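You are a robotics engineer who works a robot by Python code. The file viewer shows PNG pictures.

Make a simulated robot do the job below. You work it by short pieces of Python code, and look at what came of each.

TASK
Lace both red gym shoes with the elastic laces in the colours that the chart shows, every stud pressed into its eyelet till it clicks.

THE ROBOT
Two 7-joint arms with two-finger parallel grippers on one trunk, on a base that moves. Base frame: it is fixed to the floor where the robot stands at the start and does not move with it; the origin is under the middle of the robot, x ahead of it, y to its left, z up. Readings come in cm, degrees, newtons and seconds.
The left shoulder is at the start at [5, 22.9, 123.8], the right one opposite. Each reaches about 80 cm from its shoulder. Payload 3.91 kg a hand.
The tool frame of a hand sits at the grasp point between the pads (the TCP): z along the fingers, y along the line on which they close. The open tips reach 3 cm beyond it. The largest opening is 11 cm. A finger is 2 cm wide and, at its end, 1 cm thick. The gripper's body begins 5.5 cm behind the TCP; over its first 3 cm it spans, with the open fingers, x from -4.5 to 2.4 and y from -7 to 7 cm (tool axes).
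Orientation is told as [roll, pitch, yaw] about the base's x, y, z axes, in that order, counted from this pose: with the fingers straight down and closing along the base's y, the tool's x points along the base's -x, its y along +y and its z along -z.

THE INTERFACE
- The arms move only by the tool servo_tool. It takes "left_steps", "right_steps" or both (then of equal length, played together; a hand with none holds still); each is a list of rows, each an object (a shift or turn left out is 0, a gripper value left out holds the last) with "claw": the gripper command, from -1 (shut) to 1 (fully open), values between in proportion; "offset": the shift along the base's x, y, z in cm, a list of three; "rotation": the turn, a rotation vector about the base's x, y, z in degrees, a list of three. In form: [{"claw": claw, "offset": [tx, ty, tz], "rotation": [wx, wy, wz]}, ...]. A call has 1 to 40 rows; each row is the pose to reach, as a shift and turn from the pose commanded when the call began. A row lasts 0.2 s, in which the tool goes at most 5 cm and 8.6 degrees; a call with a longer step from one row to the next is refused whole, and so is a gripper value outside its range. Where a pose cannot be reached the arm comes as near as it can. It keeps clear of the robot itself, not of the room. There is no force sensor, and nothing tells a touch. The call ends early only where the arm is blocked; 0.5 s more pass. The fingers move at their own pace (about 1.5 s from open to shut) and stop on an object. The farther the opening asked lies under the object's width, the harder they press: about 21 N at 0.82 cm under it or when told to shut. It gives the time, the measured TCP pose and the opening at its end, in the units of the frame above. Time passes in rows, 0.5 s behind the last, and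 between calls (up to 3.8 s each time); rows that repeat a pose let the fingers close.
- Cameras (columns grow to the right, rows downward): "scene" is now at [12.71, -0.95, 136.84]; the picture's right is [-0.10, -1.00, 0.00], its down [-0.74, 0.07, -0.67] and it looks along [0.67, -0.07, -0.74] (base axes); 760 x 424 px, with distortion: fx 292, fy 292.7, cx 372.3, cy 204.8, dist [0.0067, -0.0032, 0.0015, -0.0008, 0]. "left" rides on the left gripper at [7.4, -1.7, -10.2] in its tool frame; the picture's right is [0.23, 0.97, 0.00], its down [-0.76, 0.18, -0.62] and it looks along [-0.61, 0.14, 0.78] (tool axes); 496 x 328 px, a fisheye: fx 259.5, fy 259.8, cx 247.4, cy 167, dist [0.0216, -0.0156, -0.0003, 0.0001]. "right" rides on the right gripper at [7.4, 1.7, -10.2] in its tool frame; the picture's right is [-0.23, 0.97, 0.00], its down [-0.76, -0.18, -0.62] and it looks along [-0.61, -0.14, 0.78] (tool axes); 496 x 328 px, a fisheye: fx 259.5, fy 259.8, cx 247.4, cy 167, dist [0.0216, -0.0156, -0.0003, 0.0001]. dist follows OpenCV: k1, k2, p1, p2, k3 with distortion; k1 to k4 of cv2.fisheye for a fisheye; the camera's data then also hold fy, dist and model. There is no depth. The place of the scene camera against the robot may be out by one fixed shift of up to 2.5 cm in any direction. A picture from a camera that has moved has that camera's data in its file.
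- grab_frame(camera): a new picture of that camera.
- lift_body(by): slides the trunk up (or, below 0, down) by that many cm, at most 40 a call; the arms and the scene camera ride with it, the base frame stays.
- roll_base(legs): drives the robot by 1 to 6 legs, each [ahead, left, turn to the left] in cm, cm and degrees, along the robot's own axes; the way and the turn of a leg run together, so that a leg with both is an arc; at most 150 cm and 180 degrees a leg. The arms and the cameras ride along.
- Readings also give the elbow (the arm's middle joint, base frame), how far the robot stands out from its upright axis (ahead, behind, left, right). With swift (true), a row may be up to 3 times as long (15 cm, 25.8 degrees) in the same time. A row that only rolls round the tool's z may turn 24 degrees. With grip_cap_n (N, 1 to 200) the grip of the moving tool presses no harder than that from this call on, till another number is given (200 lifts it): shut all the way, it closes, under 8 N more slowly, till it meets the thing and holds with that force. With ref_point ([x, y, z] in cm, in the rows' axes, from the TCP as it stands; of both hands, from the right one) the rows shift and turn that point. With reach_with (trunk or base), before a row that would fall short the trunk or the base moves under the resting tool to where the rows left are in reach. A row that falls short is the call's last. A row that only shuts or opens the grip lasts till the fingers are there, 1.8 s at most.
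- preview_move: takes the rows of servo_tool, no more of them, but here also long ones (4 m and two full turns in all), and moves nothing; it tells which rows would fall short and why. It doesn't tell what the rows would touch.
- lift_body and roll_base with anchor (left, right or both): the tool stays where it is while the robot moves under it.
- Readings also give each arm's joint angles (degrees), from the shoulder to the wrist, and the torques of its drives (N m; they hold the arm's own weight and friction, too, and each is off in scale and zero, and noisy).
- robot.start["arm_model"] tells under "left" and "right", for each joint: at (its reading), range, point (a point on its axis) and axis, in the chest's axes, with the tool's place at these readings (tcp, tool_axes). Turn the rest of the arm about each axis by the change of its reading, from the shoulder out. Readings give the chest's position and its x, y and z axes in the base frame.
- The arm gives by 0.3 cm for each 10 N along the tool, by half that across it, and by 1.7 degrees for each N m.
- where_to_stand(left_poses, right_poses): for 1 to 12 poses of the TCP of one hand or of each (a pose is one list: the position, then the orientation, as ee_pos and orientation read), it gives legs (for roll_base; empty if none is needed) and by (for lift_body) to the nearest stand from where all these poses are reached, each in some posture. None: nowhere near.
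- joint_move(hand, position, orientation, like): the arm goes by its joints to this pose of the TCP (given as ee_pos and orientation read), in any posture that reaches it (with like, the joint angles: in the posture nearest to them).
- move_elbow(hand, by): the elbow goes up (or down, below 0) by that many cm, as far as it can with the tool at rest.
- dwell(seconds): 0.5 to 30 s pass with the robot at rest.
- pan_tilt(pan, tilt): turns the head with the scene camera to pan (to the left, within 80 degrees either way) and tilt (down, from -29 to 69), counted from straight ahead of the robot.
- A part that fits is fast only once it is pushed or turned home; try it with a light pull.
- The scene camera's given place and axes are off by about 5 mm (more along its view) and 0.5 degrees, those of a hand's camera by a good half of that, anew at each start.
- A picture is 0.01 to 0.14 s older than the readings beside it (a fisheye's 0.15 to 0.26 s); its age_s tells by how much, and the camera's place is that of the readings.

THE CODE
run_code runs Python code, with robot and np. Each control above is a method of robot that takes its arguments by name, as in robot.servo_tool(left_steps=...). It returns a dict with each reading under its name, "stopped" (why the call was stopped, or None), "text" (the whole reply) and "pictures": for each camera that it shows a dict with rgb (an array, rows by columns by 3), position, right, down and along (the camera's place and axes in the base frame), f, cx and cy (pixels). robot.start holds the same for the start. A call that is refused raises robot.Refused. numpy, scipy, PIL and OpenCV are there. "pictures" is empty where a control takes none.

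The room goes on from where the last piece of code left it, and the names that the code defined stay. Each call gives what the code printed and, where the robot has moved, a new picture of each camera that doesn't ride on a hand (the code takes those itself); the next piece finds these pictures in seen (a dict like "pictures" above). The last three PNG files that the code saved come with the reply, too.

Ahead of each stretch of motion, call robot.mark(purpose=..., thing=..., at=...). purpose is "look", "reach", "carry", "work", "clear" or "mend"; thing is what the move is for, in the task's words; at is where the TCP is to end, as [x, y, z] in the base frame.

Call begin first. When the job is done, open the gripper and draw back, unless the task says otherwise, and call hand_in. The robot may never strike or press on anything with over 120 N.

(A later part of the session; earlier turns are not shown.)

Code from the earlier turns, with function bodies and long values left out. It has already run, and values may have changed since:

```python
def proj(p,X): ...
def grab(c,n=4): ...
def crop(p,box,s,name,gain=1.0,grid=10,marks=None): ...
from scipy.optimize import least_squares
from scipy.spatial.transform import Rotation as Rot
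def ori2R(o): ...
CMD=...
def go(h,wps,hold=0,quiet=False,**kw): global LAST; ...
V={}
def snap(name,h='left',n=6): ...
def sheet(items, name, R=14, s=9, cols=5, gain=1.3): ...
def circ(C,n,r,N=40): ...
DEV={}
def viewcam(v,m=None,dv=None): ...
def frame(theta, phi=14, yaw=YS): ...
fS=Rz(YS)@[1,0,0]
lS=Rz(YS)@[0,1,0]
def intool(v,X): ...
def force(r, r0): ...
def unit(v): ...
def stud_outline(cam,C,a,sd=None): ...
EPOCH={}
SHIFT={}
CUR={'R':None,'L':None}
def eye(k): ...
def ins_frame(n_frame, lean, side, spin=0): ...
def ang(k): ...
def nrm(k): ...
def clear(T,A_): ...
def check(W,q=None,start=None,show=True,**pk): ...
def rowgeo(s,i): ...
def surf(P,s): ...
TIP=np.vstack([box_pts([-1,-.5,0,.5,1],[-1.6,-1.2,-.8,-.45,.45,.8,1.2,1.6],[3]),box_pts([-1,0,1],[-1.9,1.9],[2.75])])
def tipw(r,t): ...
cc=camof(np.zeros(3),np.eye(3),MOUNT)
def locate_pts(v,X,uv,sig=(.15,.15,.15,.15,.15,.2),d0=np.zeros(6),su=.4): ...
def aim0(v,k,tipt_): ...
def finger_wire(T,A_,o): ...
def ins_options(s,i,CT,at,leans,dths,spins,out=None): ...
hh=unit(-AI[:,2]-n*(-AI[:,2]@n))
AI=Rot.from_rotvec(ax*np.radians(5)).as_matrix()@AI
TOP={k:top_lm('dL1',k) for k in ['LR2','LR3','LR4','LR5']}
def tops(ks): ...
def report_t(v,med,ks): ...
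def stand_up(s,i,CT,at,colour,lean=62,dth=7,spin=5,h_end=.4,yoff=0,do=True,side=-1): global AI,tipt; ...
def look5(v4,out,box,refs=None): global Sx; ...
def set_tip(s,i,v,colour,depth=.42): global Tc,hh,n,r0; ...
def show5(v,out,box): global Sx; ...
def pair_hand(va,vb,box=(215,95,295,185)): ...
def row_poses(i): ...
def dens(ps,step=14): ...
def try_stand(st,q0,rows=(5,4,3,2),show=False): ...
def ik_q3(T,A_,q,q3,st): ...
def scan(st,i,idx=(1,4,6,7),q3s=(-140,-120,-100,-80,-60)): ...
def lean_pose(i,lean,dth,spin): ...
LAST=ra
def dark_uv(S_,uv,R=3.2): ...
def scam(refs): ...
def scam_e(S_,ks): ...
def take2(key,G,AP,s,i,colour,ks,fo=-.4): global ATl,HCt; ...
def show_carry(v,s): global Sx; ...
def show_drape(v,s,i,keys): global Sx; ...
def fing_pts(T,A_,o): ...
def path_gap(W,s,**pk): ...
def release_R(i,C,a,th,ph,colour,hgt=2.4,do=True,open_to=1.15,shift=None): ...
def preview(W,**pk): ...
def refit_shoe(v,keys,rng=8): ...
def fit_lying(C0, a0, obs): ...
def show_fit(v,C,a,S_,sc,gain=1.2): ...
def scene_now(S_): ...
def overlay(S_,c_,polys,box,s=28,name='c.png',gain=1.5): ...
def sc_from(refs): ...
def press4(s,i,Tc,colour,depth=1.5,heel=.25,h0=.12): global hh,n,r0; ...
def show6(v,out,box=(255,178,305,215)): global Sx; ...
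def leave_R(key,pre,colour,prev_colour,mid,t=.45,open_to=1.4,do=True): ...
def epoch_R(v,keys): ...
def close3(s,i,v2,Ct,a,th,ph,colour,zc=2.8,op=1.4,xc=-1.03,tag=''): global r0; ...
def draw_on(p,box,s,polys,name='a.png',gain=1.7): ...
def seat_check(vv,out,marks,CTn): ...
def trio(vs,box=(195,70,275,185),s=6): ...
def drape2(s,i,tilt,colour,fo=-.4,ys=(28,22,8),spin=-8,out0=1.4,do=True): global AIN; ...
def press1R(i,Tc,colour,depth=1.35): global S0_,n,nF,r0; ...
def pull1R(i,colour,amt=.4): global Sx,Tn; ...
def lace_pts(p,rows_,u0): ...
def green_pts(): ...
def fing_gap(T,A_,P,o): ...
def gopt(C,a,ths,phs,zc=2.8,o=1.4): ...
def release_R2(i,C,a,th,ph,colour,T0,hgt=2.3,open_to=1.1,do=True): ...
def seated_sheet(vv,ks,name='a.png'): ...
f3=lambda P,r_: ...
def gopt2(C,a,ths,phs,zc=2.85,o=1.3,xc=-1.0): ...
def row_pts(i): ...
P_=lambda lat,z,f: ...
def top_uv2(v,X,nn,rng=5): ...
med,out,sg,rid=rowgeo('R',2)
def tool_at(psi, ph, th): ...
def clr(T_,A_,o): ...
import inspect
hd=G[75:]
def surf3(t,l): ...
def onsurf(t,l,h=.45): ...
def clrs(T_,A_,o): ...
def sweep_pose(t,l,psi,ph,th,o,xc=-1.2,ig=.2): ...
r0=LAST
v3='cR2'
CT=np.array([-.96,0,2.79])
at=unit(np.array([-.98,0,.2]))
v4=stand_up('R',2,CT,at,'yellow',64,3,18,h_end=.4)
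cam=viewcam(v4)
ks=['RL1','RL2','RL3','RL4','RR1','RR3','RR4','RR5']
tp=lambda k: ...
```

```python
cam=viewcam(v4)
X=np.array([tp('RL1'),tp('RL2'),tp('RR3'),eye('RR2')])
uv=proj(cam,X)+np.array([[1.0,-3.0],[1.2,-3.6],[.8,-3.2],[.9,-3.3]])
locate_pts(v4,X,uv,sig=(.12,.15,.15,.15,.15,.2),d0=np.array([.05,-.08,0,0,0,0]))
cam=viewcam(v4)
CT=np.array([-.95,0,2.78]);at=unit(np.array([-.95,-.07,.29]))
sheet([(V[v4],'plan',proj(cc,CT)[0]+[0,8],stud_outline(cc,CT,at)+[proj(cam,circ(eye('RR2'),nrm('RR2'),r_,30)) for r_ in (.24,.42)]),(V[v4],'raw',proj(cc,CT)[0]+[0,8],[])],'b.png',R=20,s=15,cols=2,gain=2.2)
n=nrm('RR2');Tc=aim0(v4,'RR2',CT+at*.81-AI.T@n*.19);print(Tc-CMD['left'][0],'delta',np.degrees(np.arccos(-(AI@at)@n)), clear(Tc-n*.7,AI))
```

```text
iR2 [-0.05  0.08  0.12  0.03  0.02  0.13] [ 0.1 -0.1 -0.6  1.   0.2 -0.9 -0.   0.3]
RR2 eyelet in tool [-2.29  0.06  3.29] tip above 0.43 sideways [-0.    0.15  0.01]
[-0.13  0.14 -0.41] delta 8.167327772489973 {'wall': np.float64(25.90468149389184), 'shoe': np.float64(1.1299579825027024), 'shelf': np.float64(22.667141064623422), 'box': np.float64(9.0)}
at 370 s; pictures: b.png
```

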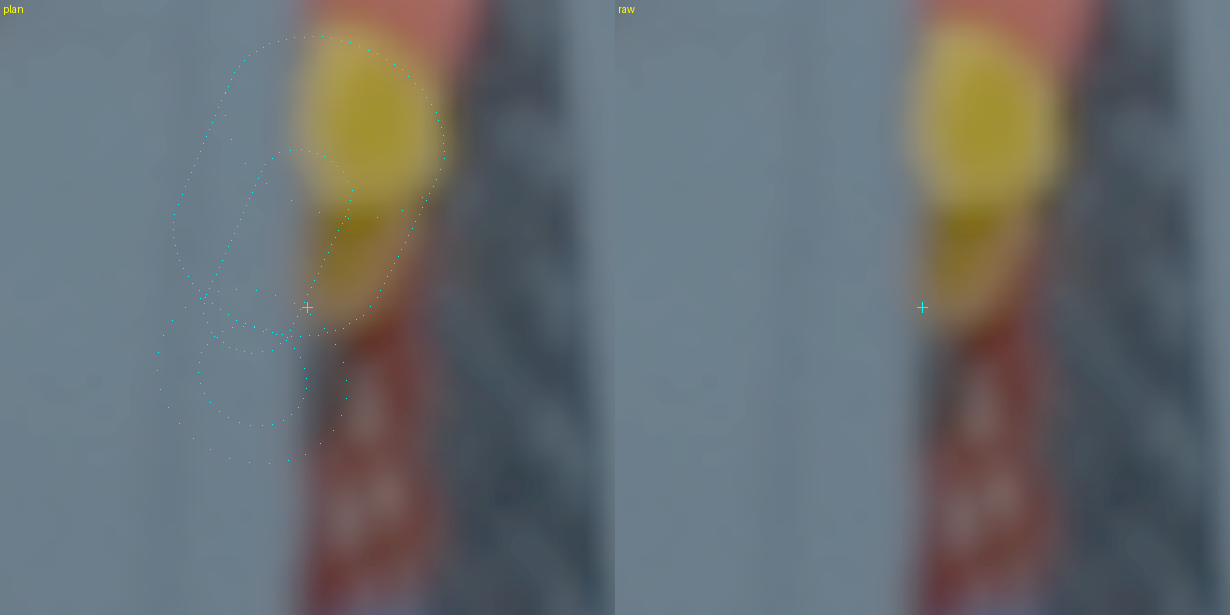

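```python
Tc=Tc-unit(-AI[:,2]-n*(-AI[:,2]@n))*.02
press4('R',2,Tc,'yellow',depth=1.5,heel=.12)
show6('pRR2','RR2',box=(262,172,312,209))
```

```text
t 371.3 rows 7 stop None pos [67.11, -4.34, 90.21] err [ 0.42 -0.4   0.69] [-0.26 -1.08 -0.37] open 0.75 q [98.7, 88.6, -116.1, 116.6, -131.6, 38.5, 16.3] chest z 112.45
F axial 11.4 heelward 5.3 side 1.2 open 0.75 travel -1.21 heelward 0.01 side -0.03
at 371 s; pictures: scene, c.png, a.png
```

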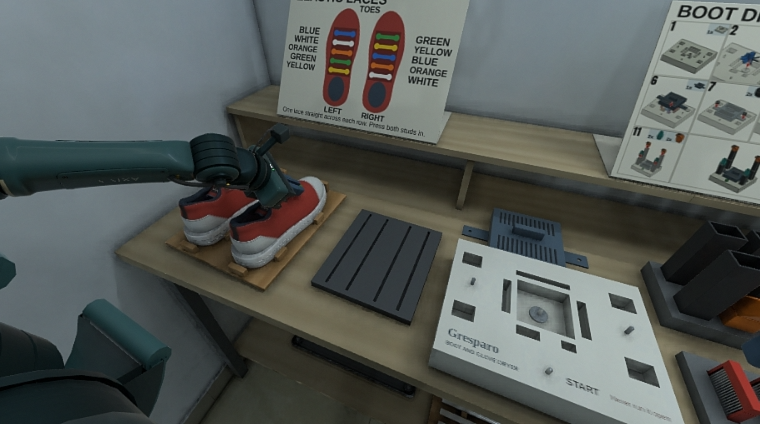

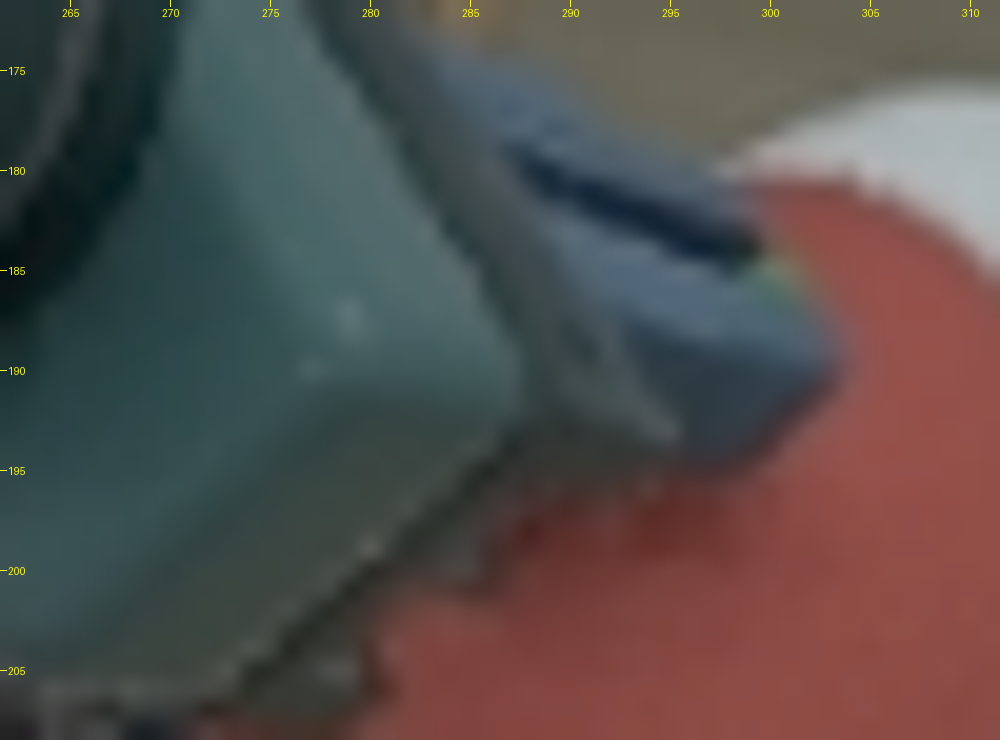

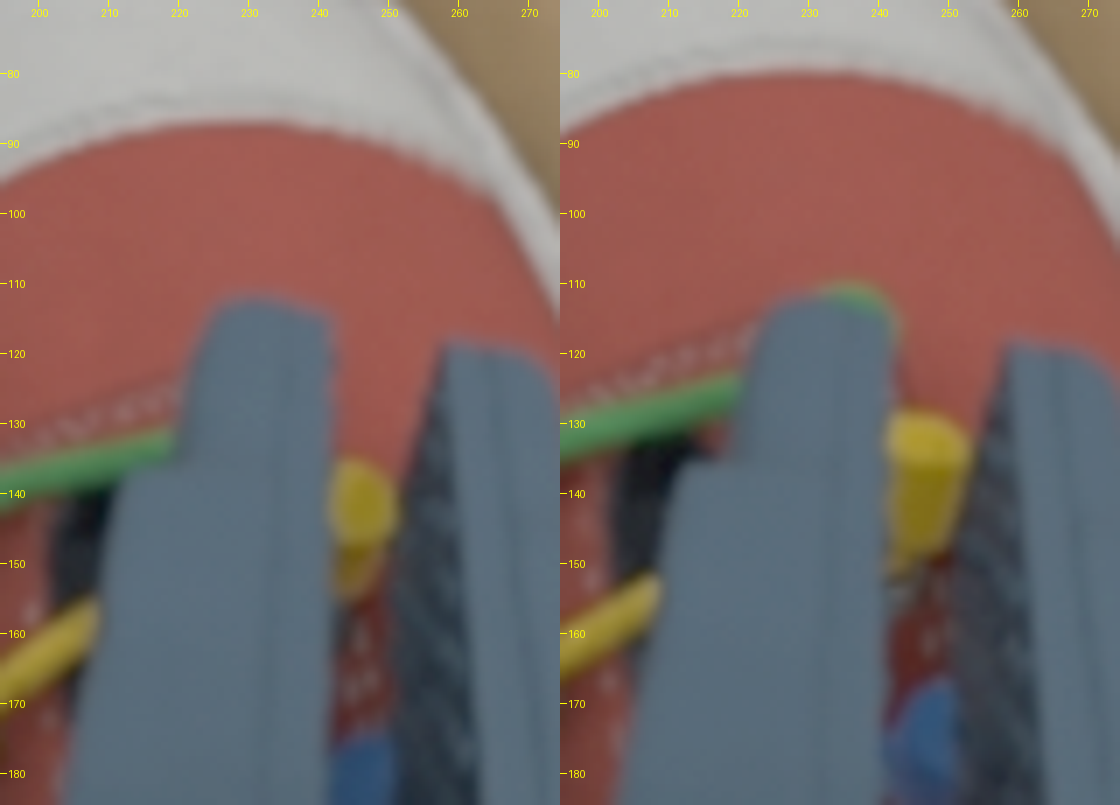

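```python
v='pRR2'
print(LAST['left_ee_pos'],LAST['left_orientation'])
e=np.array(LAST['left_ee_pos'])-CMD['left'][0];ea=np.degrees(Rot.from_matrix(ori2R(LAST['left_orientation'])@AI.T).as_rotvec())
e0=np.array(V[v4]['ee'][0])-V[v4]['cmd'][0];ea0=np.degrees(Rot.from_matrix(ori2R(V[v4]['ee'][1])@AI.T).as_rotvec())
DEV[v]=DEV[v4]+np.r_[e-e0,ea-ea0];print(DEV[v])
cam=viewcam(v)
crop(V[v],(160,100,280,210),8,'a.png',1.5,grid=10,marks=list(proj(cam,[tp(k) for k in ks]+[eye('RR2')])))
sheet([(V[v],'model ring',(245,145),[proj(cam,circ(eye('RR2'),nrm('RR2'),r_,30)) for r_ in (.24,.38)]),(V[v],'raw',(245,145),[])],'b.png',R=19,s=16,cols=2,gain=2.0)
```

```text
[67.11, -4.34, 90.21] [-28.6, 36.2, 126.1]
[ 0.13 -0.23  0.69 -0.61 -0.97 -0.48]
at 371 s; pictures: a.png, b.png
```

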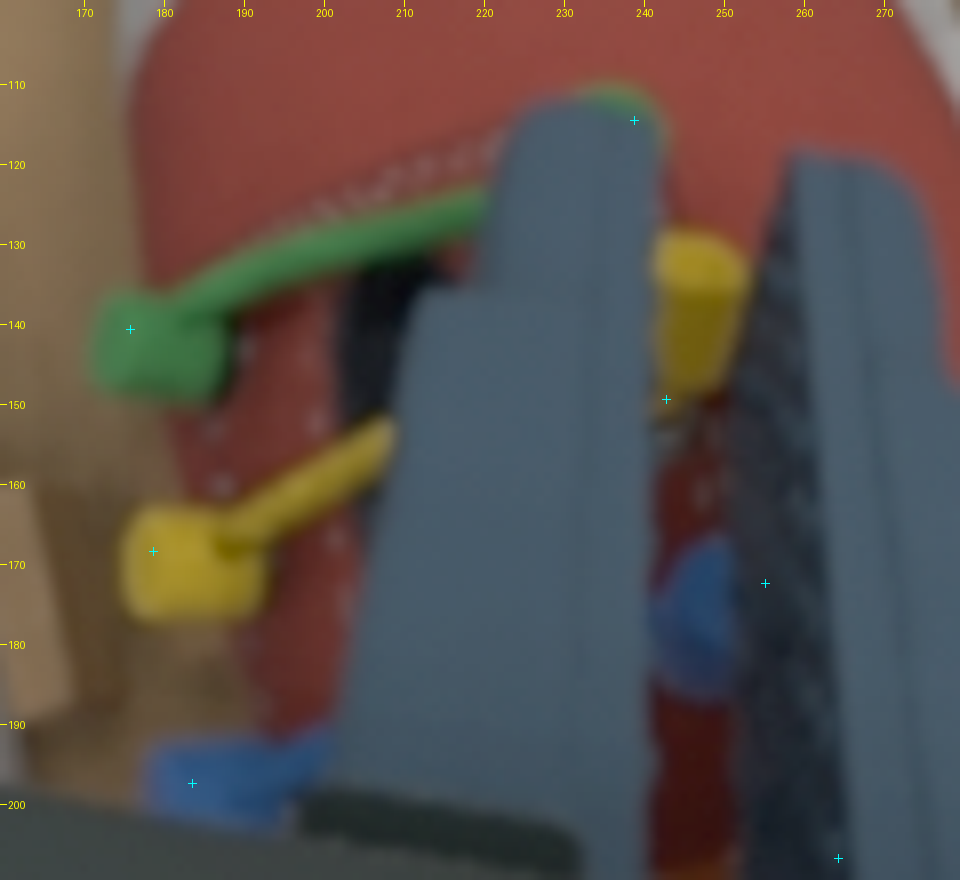

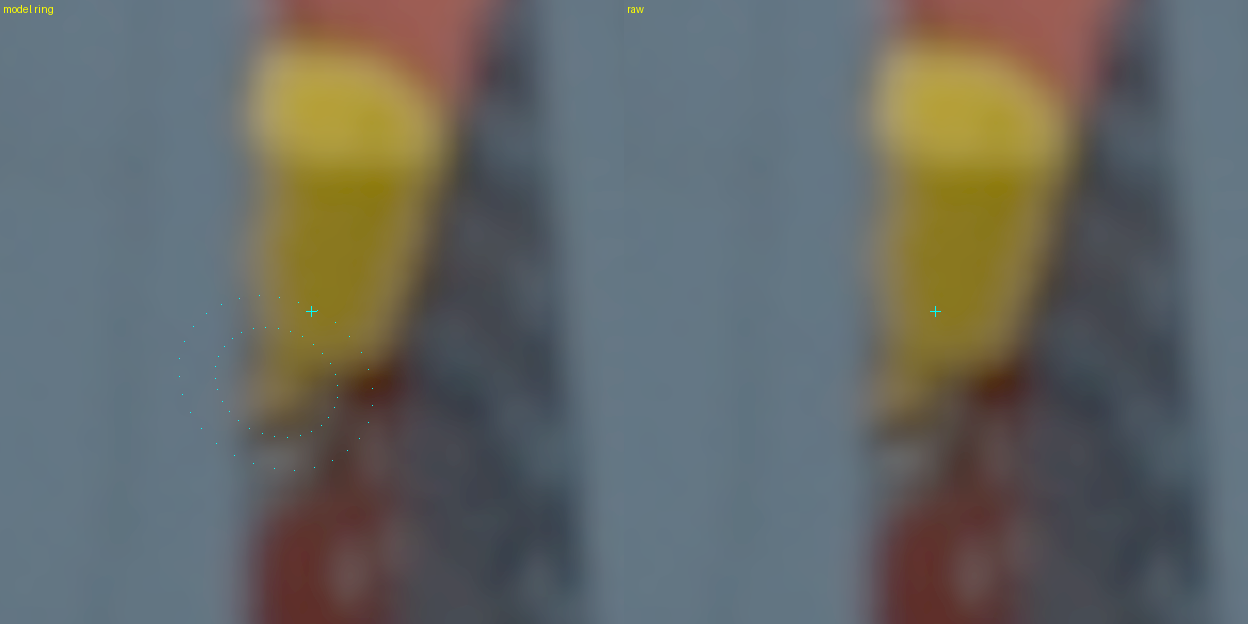

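```python
cam=viewcam(v)
X=np.array([tp('RL1'),tp('RL2'),eye('RR1')+nrm('RR1')*.87,eye('RR2')])
uv=np.array([[173.7,143.0],[176.8,170.5],[235.3,117.0],[240.6,150.5]])
print(uv-proj(cam,X))
locate_pts(v,X,uv,sig=(.15,.15,.15,.3,.3,.3),d0=DEV[v],su=.6)
Et=intool(v,eye('RR2'));print('eyelet in tool',Et,'blue top',intool(v,tp('RR3')))
for zh in(2.65,2.8,2.95):
    f=lambda x:proj(cc,np.array([x[0],x[1],zh]))[0]-[245,138.1]
    x=least_squares(f,[-.5,0]).x;Ch_=np.r_[x,zh];d=Et-Ch_;print(Ch_,'to eyelet',np.linalg.norm(d).round(2),'gamma',np.degrees(np.arccos(unit(d)[2])).round(0))
CT2=np.array([-.48,0,2.8]);th,ph=ang('RR2');E=eye('RR2')
for lean in(0,15,25,35,45,55,64):
    for spin in(0,18):
        A_=ins_frame(frame(th+3,ph),lean,-1,-spin) if rowgeo('R',2)[2]<0 else ins_frame(frame(th-3,ph),lean,-1,spin)
        T=E+n*.47-A_@CT2;P=TIP@A_.T+T
        print(lean,spin,'tip %.2f blue %.2f green %.2f'%((P[:,2]-surf(P,'R')).min(),fing_gap(T,A_,row_pts(3),.8),fing_gap(T,A_,hd,.8)),np.degrees(Rot.from_matrix(A_@AI.T).magnitude()).round(0))
print(eye('RR2')[2]-surf(eye('RR2'),'R'))
```

```text
[[-2.05  2.35]
 [-1.94  2.05]
 [-3.56  2.4 ]
 [-2.22  1.09]]
pRR2 [ 0.14 -0.43  0.74 -0.6  -0.97 -0.75] [-0.1 -0.5 -0.2 -0.2  1.3 -0.7 -0.8  1.2]
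eyelet in tool [-1.35 -0.04  2.78] blue top [-1.31  0.67  0.73]
[-0.29  0.02  2.65] to eyelet 1.07 gamma 83.0
[-0.38  0.04  2.8 ] to eyelet 0.98 gamma 91.0
[-0.47  0.06  2.95] to eyelet 0.9 gamma 101.0
0 0 tip 0.32 blue 1.04 green 0.22 66.0
0 18 tip 0.32 blue 0.88 green -0.01 64.0
15 0 tip 0.16 blue 0.87 green 0.26 52.0
15 18 tip 0.17 blue 0.72 green 0.07 49.0
25 0 tip 0.07 blue 0.72 green 0.34 43.0
25 18 tip 0.08 blue 0.56 green 0.14 39.0
35 0 tip 0.00 blue 0.53 green 0.52 34.0
35 18 tip 0.01 blue 0.38 green 0.37 29.0
45 0 tip -0.05 blue 0.31 green 0.76 26.0
45 18 tip -0.04 blue 0.16 green 0.62 19.0
55 0 tip -0.08 blue 0.09 green 0.99 20.0
55 18 tip -0.07 blue -0.08 green 0.85 9.0
64 0 tip -0.09 blue -0.07 green 1.17 18.0
64 18 tip -0.09 blue -0.29 green 1.03 0.0
[0.05]
at 371 s; pictures: none, as the robot has not moved
```

```python
th,ph=ang('RR2');n=nrm('RR2');sg=rowgeo('R',2)[2]
mkA=lambda lean,spin:ins_frame(frame(th-sg*3,ph),lean,-1,sg*spin)
print(np.degrees(Rot.from_matrix(mkA(64,18)@AI.T).magnitude()))
CT2=np.array([-.40,0,2.8])
# head as it stands now, in the command frame
Hn=tipw(LAST,CT2)-(np.array(V[v4]['ee'][0])-V[v4]['cmd'][0])
Ep=Hn+AI@np.array([-.86,-.05,-.01])
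print('eyelet (cmd frame) against model',Ep-(eye('RR2')-DEV[v4][:3]))
Ep=Ep+np.array([0,-.06,.03])
def rock(l0,l1,s0,s1,d0,d1,p0,p1,r0_=.86,r1_=.84,N=6):
    W=[]
    for t in np.linspace(0,1,N+1):
        A_=mkA(l0+(l1-l0)*t,s0+(s1-s0)*t);h_=unit(-A_[:,2]-n*(-A_[:,2]@n)) if l0+(l1-l0)*t>8 else unit(-A_[:,0]+n*(A_[:,0]@n))
        d=np.radians(d0+(d1-d0)*t);u=n*np.cos(d)-h_*np.sin(d)
        H=Ep+u*(r0_+(r1_-r0_)*t)-u*(p0+(p1-p0)*t)+h_*.06*min(1,t*3)+A_[:,1]*.03
        W.append((H-A_@CT2,A_,None))
    return W
W=rock(64,40,18,12,26,-2,.33,.24)
for w in W: 
    P=TIP@w[1].T+w[0]+DEV[v4][:3];print(w[0]-CMD['left'][0],'tip %.2f blue %.2f'%((P[:,2]-surf(P,'R')).min(),fing_gap(w[0]+DEV[v4][:3],w[1],row_pts(3),.8)))
check(W)
```

```text
0.0
eyelet (cmd frame) against model [0.04 0.17 0.02]
[ 0.05 -0.19  0.45] tip -0.18 blue -0.30
[ 0.1  -0.34  0.57] tip -0.13 blue -0.19
[ 0.16 -0.48  0.68] tip -0.09 blue -0.09
[ 0.25 -0.63  0.77] tip -0.05 blue 0.01
[ 0.34 -0.77  0.85] tip -0.01 blue 0.10
[ 0.45 -0.9   0.91] tip 0.03 blue 0.18
[ 0.55 -1.03  0.96] tip 0.06 blue 0.24
7 {'wall': 25.6, 'shoe': 0.9, 'shelf': 17.9, 'box': 9.0, 'elbow': 10.9, 'ikerr': 0.0} [ 101.   73. -115.  112. -122.   70.   25.]
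at 371 s; pictures: none, as the robot has not moved
```

```python
robot.mark(purpose='mend',thing='yellow lace, second stud',at=W[-1][0].tolist())
go('left',W,hold=2,wmax=3.5)
v='rk1';snap(v);EPOCH[v]=dict(CUR)
A1=CMD['left'][1];F=A1@force(LAST,r0);print('F',F@-n,F@hh,F@A1[:,1])
e=np.array(LAST['left_ee_pos'])-CMD['left'][0];ea=np.degrees(Rot.from_matrix(ori2R(LAST['left_orientation'])@A1.T).as_rotvec())
print('defl',(tipw(LAST,CT2)-(CMD['left'][0]+A1@CT2)-e0)@n)
DEV[v]=DEV[v4]+np.r_[e-e0,ea-ea0]-np.array([0,.15,0,0,0,0]);cam=viewcam(v)
Sx=grab('scene',8);crop(Sx,(262,172,312,209),20,'c.png',1.5,grid=5)
crop(V[v],(160,85,280,195),8,'a.png',1.5,grid=10,marks=list(proj(cam,[tp(k) for k in ks]+[eye('RR2')])))
sheet([(V[v],'model ring',(245,140),[proj(cam,circ(eye('RR2'),nrm('RR2'),r_,30)) for r_ in (.24,.38)]+stud_outline(cc,CT2,-A1.T@n)),(V[v],'raw',(245,140),[])],'b.png',R=19,s=16,cols=2,gain=2.0)
```

```text
t 374.4 rows 15 stop None pos [67.51, -5.01, 90.54] err [ 0.27 -0.05  0.06] [-0.17 -0.15 -0.35] open 0.81 q [101.6, 73.0, -114.6, 111.4, -122.3, 69.3, 24.6] chest z 112.85
F 2.614507233293032 6.927407251587052 -2.507199650536038
defl -0.052038721449836865
at 374 s; pictures: scene, c.png, a.png, b.png
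```

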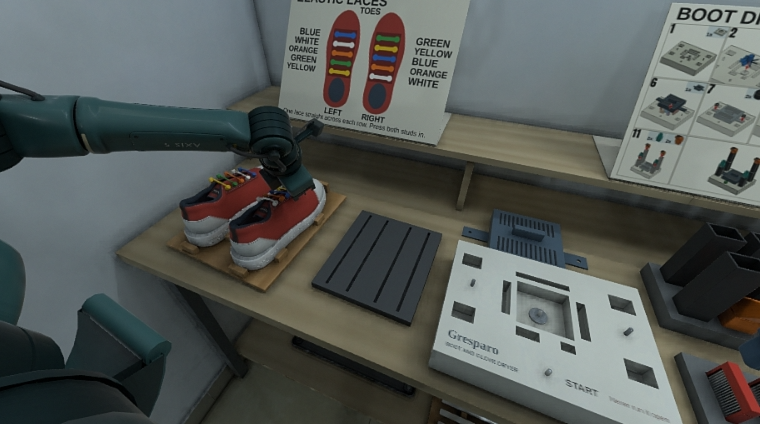

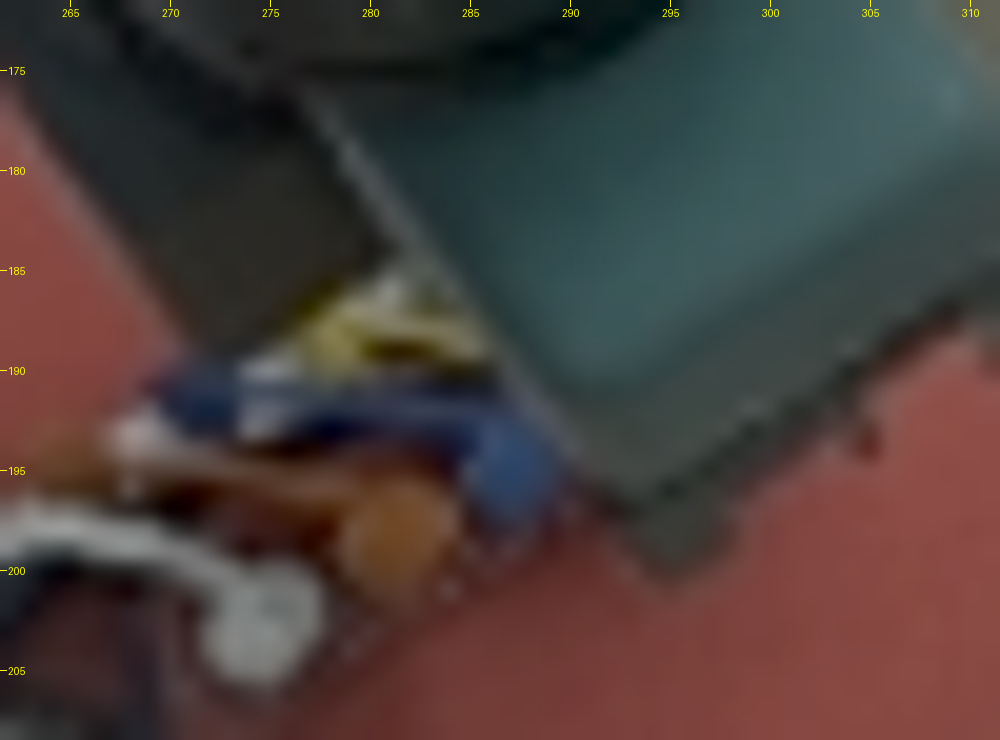

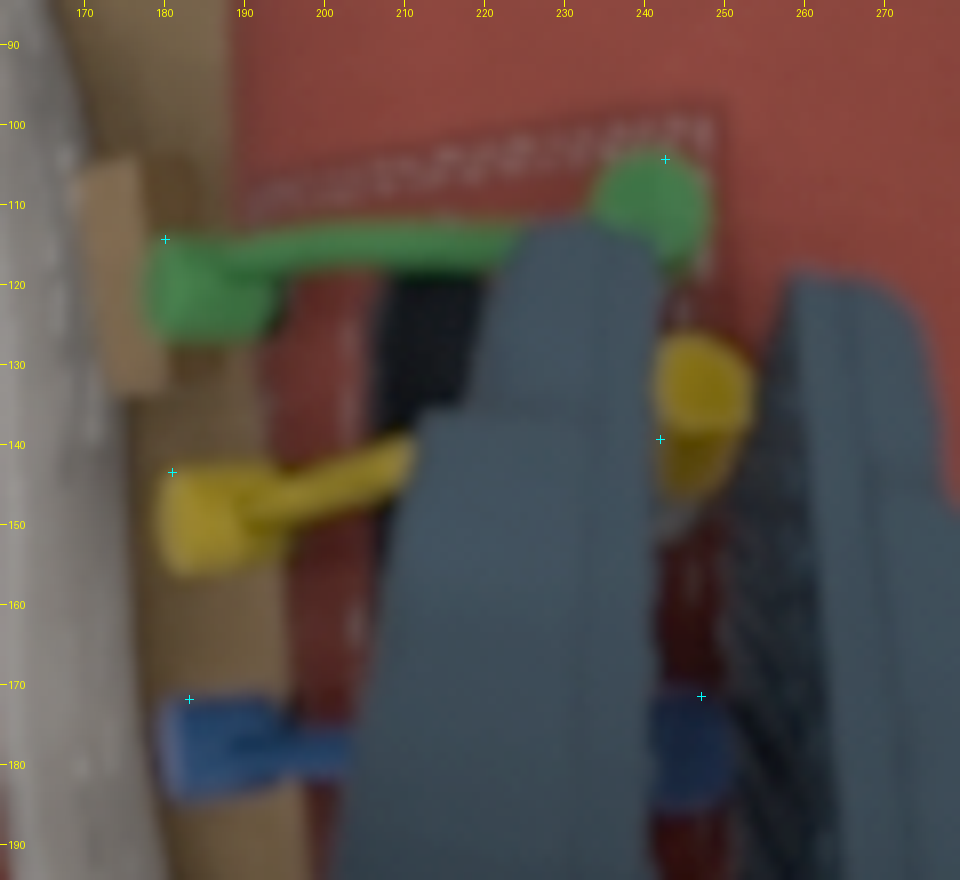

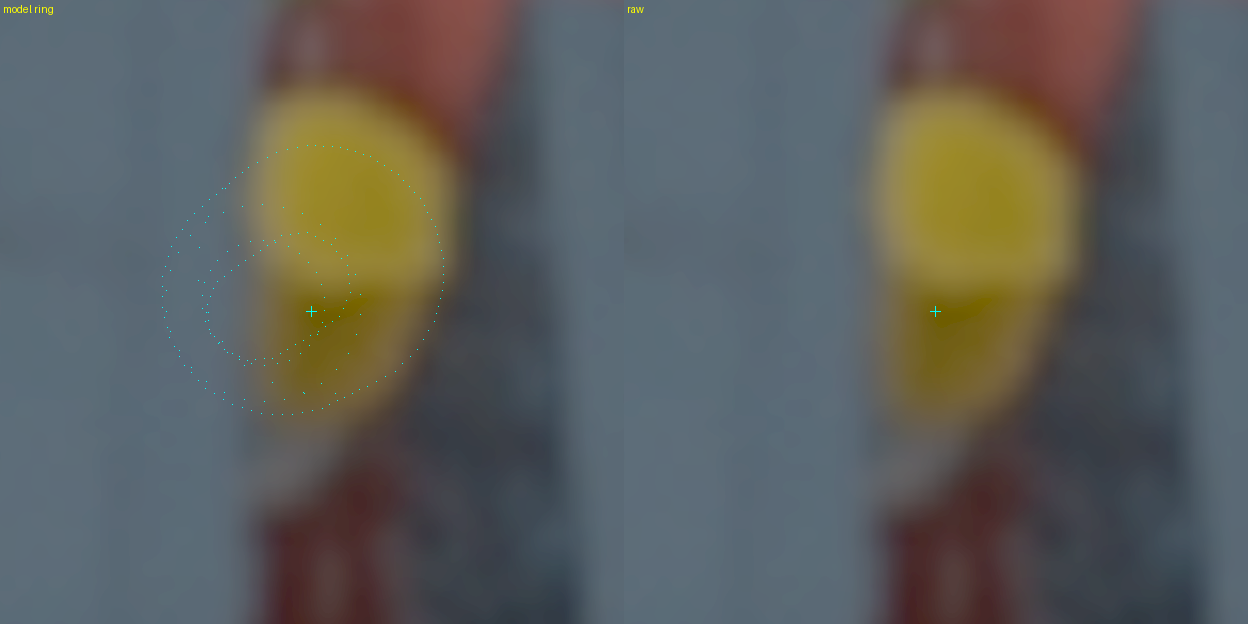

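```python
for k,s_ in SHIFT.items():
    if k[0]=='R': print(k,round(float(s_[:3]@fS),2),round(float(s_[:3]@lS),2),s_[3:])
X=np.array([tp('RL1'),tp('RL2'),tp('RL3'),tp('RR1'),eye('RR2')])
uv=np.array([[180.3,120.3],[181.7,149.3],[182.6,178.0],top_uv2(v,tp('RR1')-fS*.35,nrm('RR1'))+[.5,1],[241.7,147.0]])
print(uv,uv-proj(cam,X))
d_=DEV[v4]+np.r_[e-e0,ea-ea0]
locate_pts(v,X,uv,sig=(.3,.3,.3,.3,.3,.4),d0=d_,su=.6)
print('shoe shift',f3(rid+d_[:3]-DEV[v][:3],rid))
Et=intool(v,eye('RR2'));print('eyelet in tool',Et)
for zh in(2.5,2.65,2.8,2.95):
    f=lambda x:proj(cc,np.array([x[0],x[1],zh]))[0]-[245,136.3]
    x=least_squares(f,[-.5,0]).x;Ch_=np.r_[x,zh];d=Et-Ch_;print(Ch_,'to eyelet',np.linalg.norm(d).round(2),'gamma',np.degrees(np.arccos(unit(d)[2])).round(0))
S_=grab('scene',12);crop(S_,(215,165,345,290),8,'c.png',1.4,grid=10)
crop(V[v],(130,20,330,215),5,'a.png',1.4,grid=10)
```

```text
R1 0.15 -0.13 [-0.15  0.   -0.43]
R2 0.09 -0.03 [-0.02  0.   -0.27]
R3 -0.03 -0.03 [ 0.05 -0.   -0.27]
R12 -0.07 -0.05 [-0.24  0.    0.17]
R13 -0.3 0.17 [ 0.01 -0.01  0.56]
R14 -0.12 -0.13 [0.06 0.   0.24]
R15 -0.2 0.17 [ 0.09  0.   -0.14]
R16 -0.13 -0.06 [-0.   -0.    0.29]
R17 -0.15 0.07 [0.11 0.   0.  ]
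R18 0.05 -0.05 [-0.03  0.   -0.22]
R19 -0.01 0.13 [-0.   -0.    0.04]
[[180.3  120.3 ]
 [181.7  149.3 ]
 [182.6  178.  ]
 [241.94 110.76]
 [241.7  147.  ]] [[ 0.06  5.82]
 [ 0.69  5.73]
 [-0.65  6.01]
 [-0.73  6.35]
 [-0.31  7.55]]
rk1 [ 0.37 -0.14 -0.01 -0.45 -0.12 -0.37] [-0.4  0.2 -1.4  0.4  0.9 -0.2  0.8  0.9  0.  -1.4]
shoe shift [-0.42  0.2   0.07]
eyelet in tool [-1.15  0.01  3.05]
[-0.08 -0.03  2.5 ] to eyelet 1.2 gamma 63.0
[-0.17 -0.01  2.65] to eyelet 1.06 gamma 68.0
[-0.26  0.01  2.8 ] to eyelet 0.92 gamma 74.0
[-0.35  0.03  2.95] to eyelet 0.8 gamma 83.0
at 374 s; pictures: c.png, a.png
```

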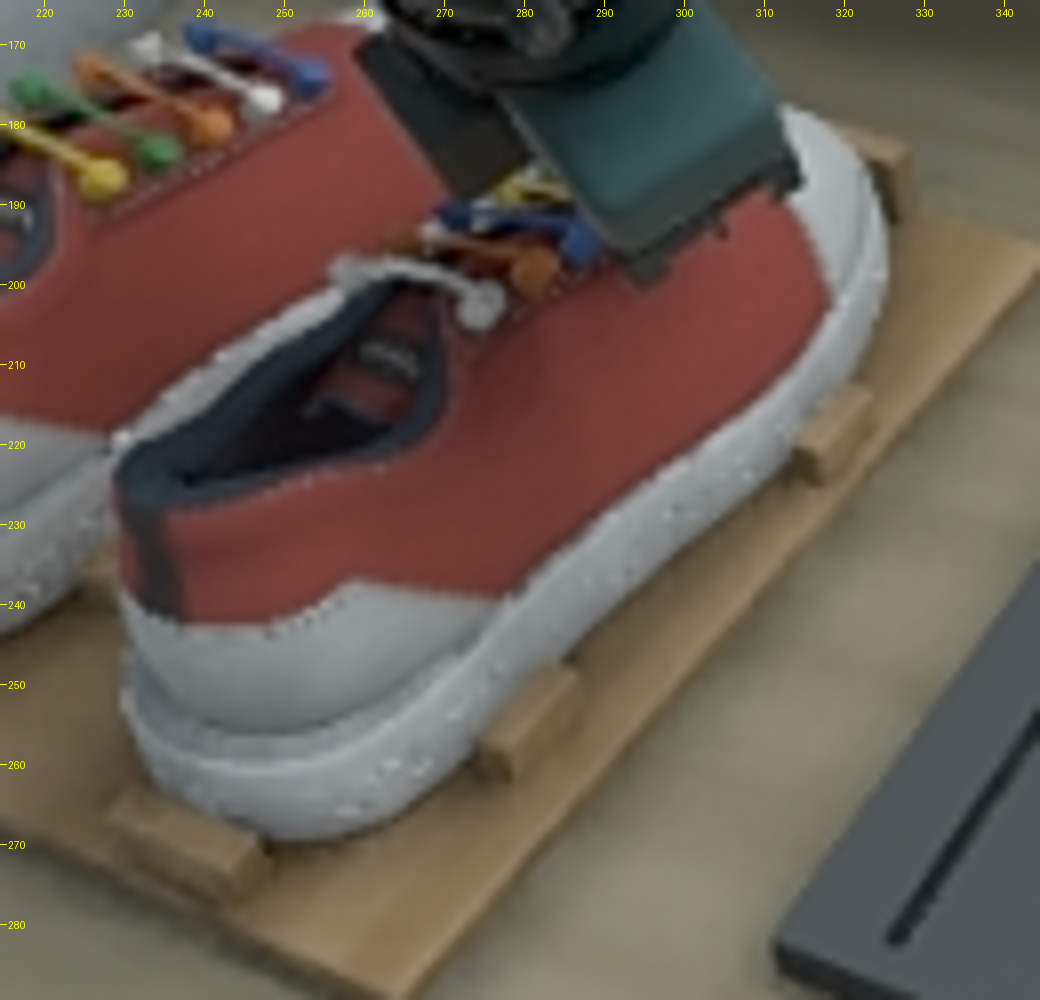

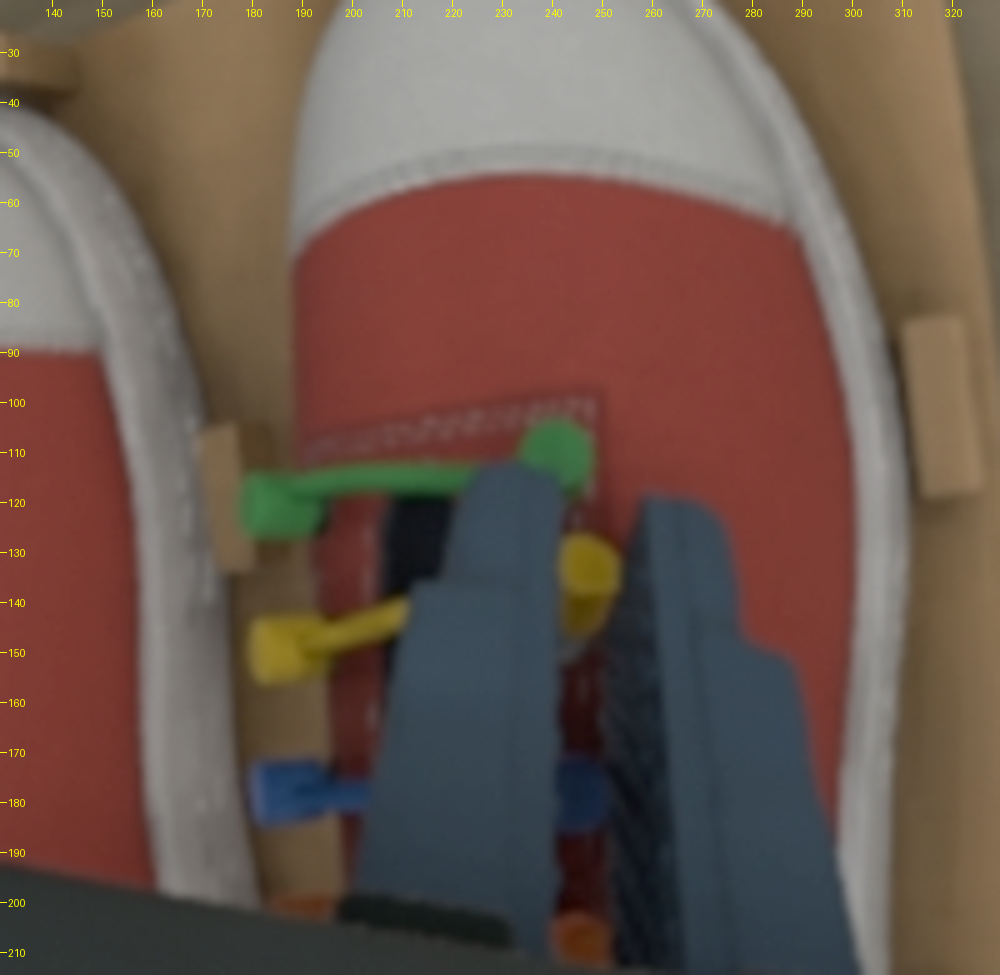

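```python
CT2=np.array([-.25,0,2.76]);T1,A1=CMD['left'][:2]
Ep=T1+A1@np.array([-1.11,0,3.05]);D1=DEV[v][:3].copy()
print('model check',Ep+D1-eye('RR2'))
def rock(l0,l1,s0,s1,d0,d1,r0_,r1_,N=8):
    W=[]
    for t in np.linspace(0,1,N+1)[1:]:
        A_=mkA(l0+(l1-l0)*t,s0+(s1-s0)*t);h_=unit(-A_[:,0]+n*(A_[:,0]@n));td=min(1,t*1.25)
        d=np.radians(d0+(d1-d0)*td);u=n*np.cos(d)-h_*np.sin(d)
        H=Ep+u*(r0_+(r1_-r0_)*t)
        W.append((H-A_@CT2,A_,None))
    return W
print('now',np.degrees(np.arccos(unit(A1@CT2+T1-Ep)@n)),np.linalg.norm(A1@CT2+T1-Ep))
W=rock(40,4,12,2,31,-4,.89,.66)
for w in W: 
    P=TIP@w[1].T+w[0]+D1;print(w[0]-T1,'tip %.2f blue %.2f green %.2f'%((P[:,2]-surf(P,'R')).min(),fing_gap(w[0]+D1,w[1],row_pts(3),.8),fing_gap(w[0]+D1,w[1],hd,.8)))
check(W);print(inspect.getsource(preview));preview('left',W)
```

```text
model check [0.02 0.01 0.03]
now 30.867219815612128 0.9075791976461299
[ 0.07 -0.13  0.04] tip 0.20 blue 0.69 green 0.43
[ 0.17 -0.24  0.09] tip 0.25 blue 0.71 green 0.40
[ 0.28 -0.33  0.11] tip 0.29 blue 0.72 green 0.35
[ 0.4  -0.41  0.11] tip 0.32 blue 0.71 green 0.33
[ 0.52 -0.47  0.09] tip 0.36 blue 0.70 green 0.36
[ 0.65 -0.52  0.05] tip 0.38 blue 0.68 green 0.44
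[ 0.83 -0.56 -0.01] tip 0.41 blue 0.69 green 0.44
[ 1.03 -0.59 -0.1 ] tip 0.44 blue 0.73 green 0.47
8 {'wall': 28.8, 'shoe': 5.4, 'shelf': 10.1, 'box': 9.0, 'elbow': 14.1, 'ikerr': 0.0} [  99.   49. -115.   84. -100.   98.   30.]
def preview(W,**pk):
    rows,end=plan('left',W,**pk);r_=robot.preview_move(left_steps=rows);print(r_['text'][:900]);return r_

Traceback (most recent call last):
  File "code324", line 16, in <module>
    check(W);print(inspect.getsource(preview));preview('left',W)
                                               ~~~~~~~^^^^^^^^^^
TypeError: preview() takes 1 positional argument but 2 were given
at 374 s; pictures: none, as the robot has not moved
```

```python
robot.mark(purpose='mend',thing='yellow lace, second stud',at=W[-1][0].tolist())
rB=LAST
go('left',W,hold=2,wmax=5.0,grip_cap_n=11)
v='rk2';snap(v);EPOCH[v]=dict(CUR)
A2=CMD['left'][1]
DEV[v]=DEV['rk1']*[1,1,1,0,0,1];cam=viewcam(v)
Sx=grab('scene',8);crop(Sx,(262,172,312,209),20,'c.png',1.5,grid=5)
crop(V[v],(160,85,280,195),8,'a.png',1.5,grid=10,marks=list(proj(cam,[tp(k) for k in ks]+[eye('RR2')])))
sheet([(V[v],'model ring',(245,133),[proj(cam,circ(eye('RR2'),nrm('RR2'),r_,30)) for r_ in (.24,.38)]+stud_outline(cc,CT2,-A2.T@n)),(V[v],'raw',(245,133),[])],'b.png',R=19,s=16,cols=2,gain=2.0)
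```

```text
t 376.5 rows 10 stop None pos [68.64, -5.58, 90.66] err [ 0.37 -0.03  0.28] [-0.35 -0.13 -0.41] open 0.81 q [100.4, 48.2, -116.4, 83.0, -99.5, 97.3, 28.7] chest z 112.43
at 377 s; pictures: scene, c.png, a.png, b.png
```

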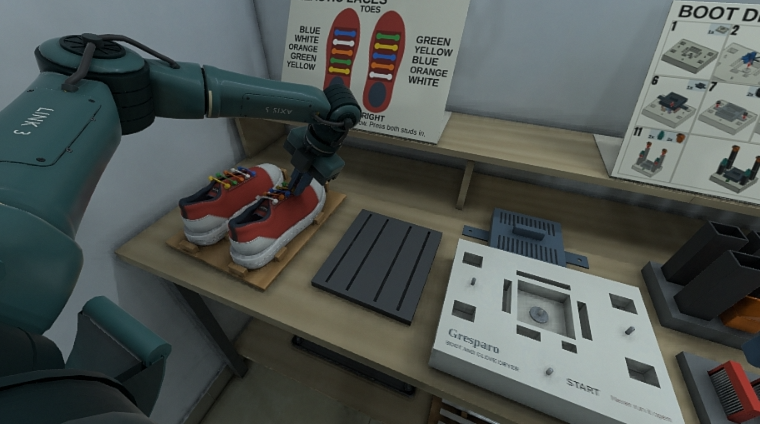

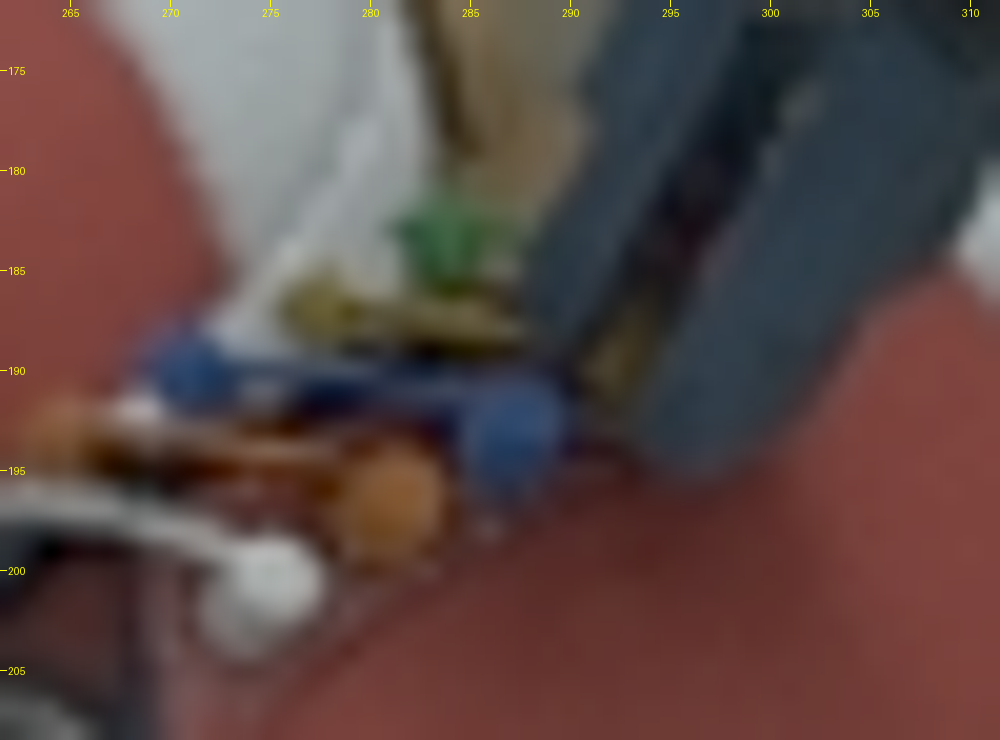

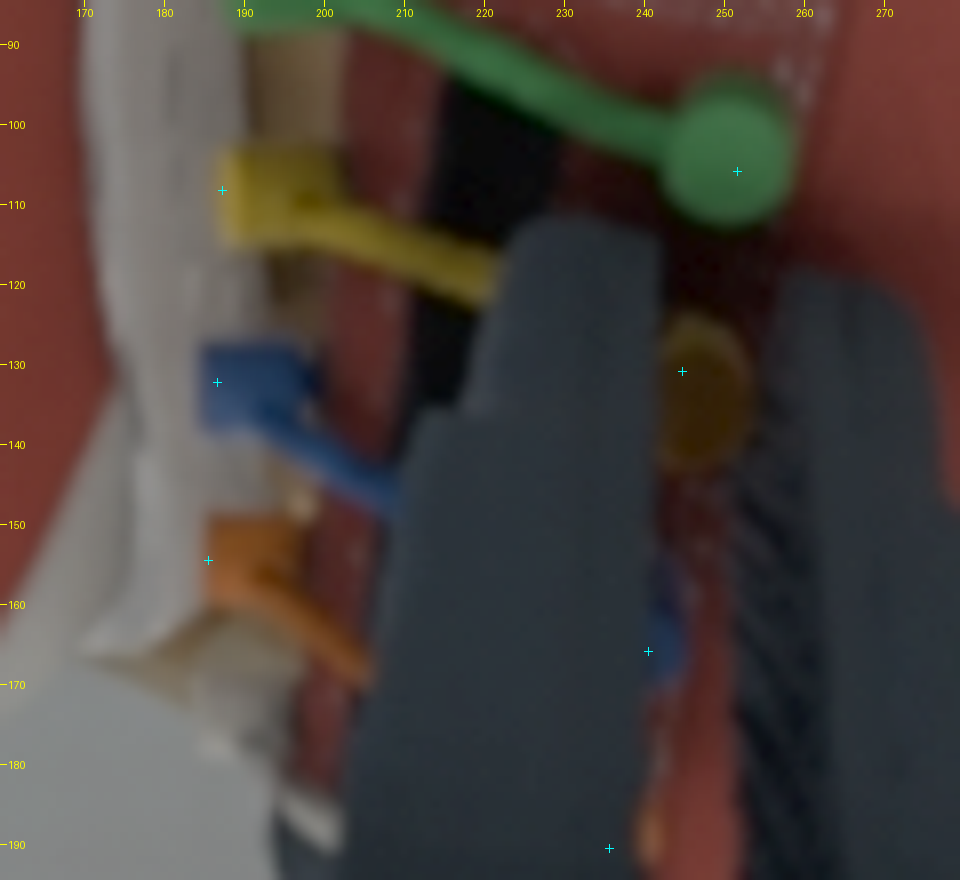

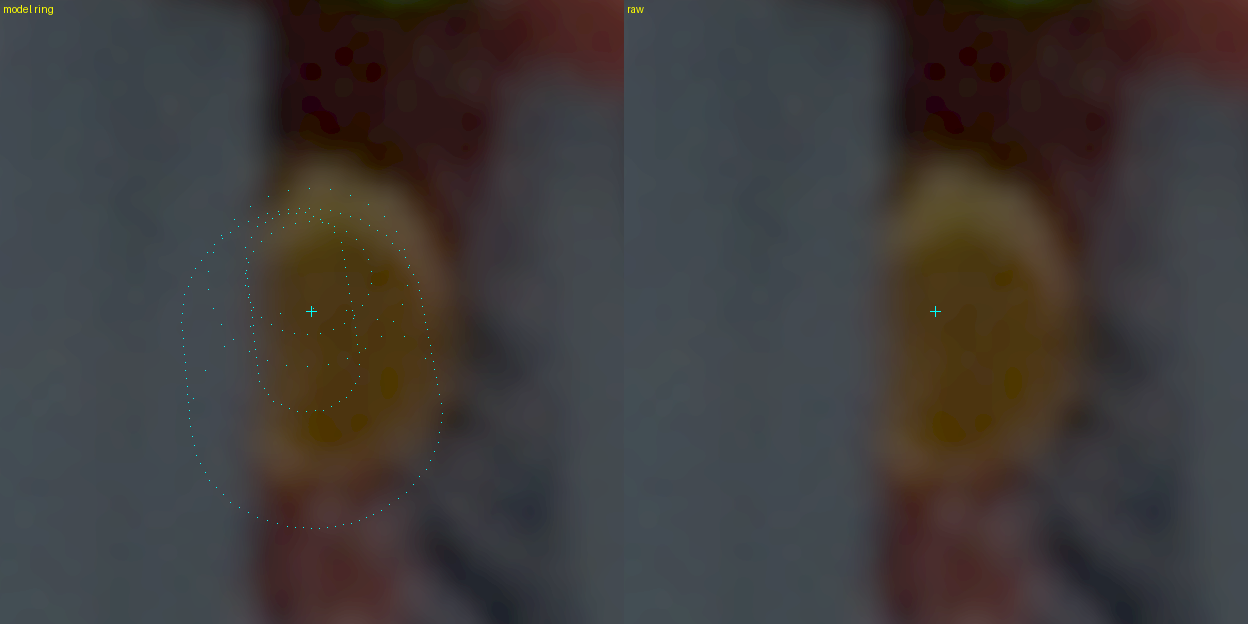

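```python
cam=viewcam(v)
X=np.array([tp('RL2'),tp('RL3'),tp('RR1')+TOP['RR1']*.5])
uv=np.array([[188.2,109.3],[186.5,133.2],top_uv2(v,tp('RR1'),nrm('RR1'))]);print(uv,uv-proj(cam,X))
locate_pts(v,X,uv,sig=(.15,.15,.12,.3,.3,.4),d0=DEV['rk1']*[1,1,1,0,0,1]+[.05,0,.1,0,0,0],su=.6);cam=viewcam(v)
Et=intool(v,eye('RR2'));nt=A2.T@n;print('eyelet in tool',Et,nt)
for h in(.47,.6,.75,.9): print(h,Et+nt*h,proj(cc,Et+nt*h)[0])
Sx=grab('scene',20)
sc=sc_from([('RR3',287,193.3,.6),('RR4',281,196.7,.6),('RR5',274.3,201.2,.6)]);sc['cy']+=.6
T0d=CMD['left'][0]+DEV[v][:3]
Wf=[proj(sc,w_) for w_ in finger_wire(T0d,A2,.4)]
sheet([(Sx,'wire',(292,188),Wf+stud_outline(sc,eye('RR2')+n*.47,-n)+stud_outline(sc,eye('RR3')+nrm('RR3')*.47,-nrm('RR3'))),(Sx,'raw',(292,188),[])],'c.png',R=13,s=24,cols=2,gain=1.9)
sheet([(V[v],'seated',(245,133),stud_outline(cam,eye('RR2')+n*.47,-n)),(V[v],'.8',(245,133),stud_outline(cam,eye('RR2')+n*.8,-n))],'b.png',R=19,s=16,cols=2,gain=2.0)
```

```text
[[188.2  109.3 ]
 [186.5  133.2 ]
 [250.62 104.71]] [[ 0.85  0.99]
 [-0.19  0.88]
 [-1.22  0.1 ]]
rk2 [ 0.45 -0.24  0.07 -0.02 -0.05 -0.7 ] [-1.3 -0.3  0.6 -0.5  0.7  0.6]
eyelet in tool [-0.37 -0.01  3.56] [ 0.07  0.05 -1.  ]
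0.47 [-0.34  0.02  3.09] [244.84 134.86]
0.6 [-0.33  0.03  2.96] [244.99 135.88]
0.75 [-0.32  0.03  2.81] [245.16 137.08]
0.9 [-0.31  0.04  2.66] [245.33 138.31]
scene shift [-0.72  0.06]
at 377 s; pictures: c.png, b.png
```

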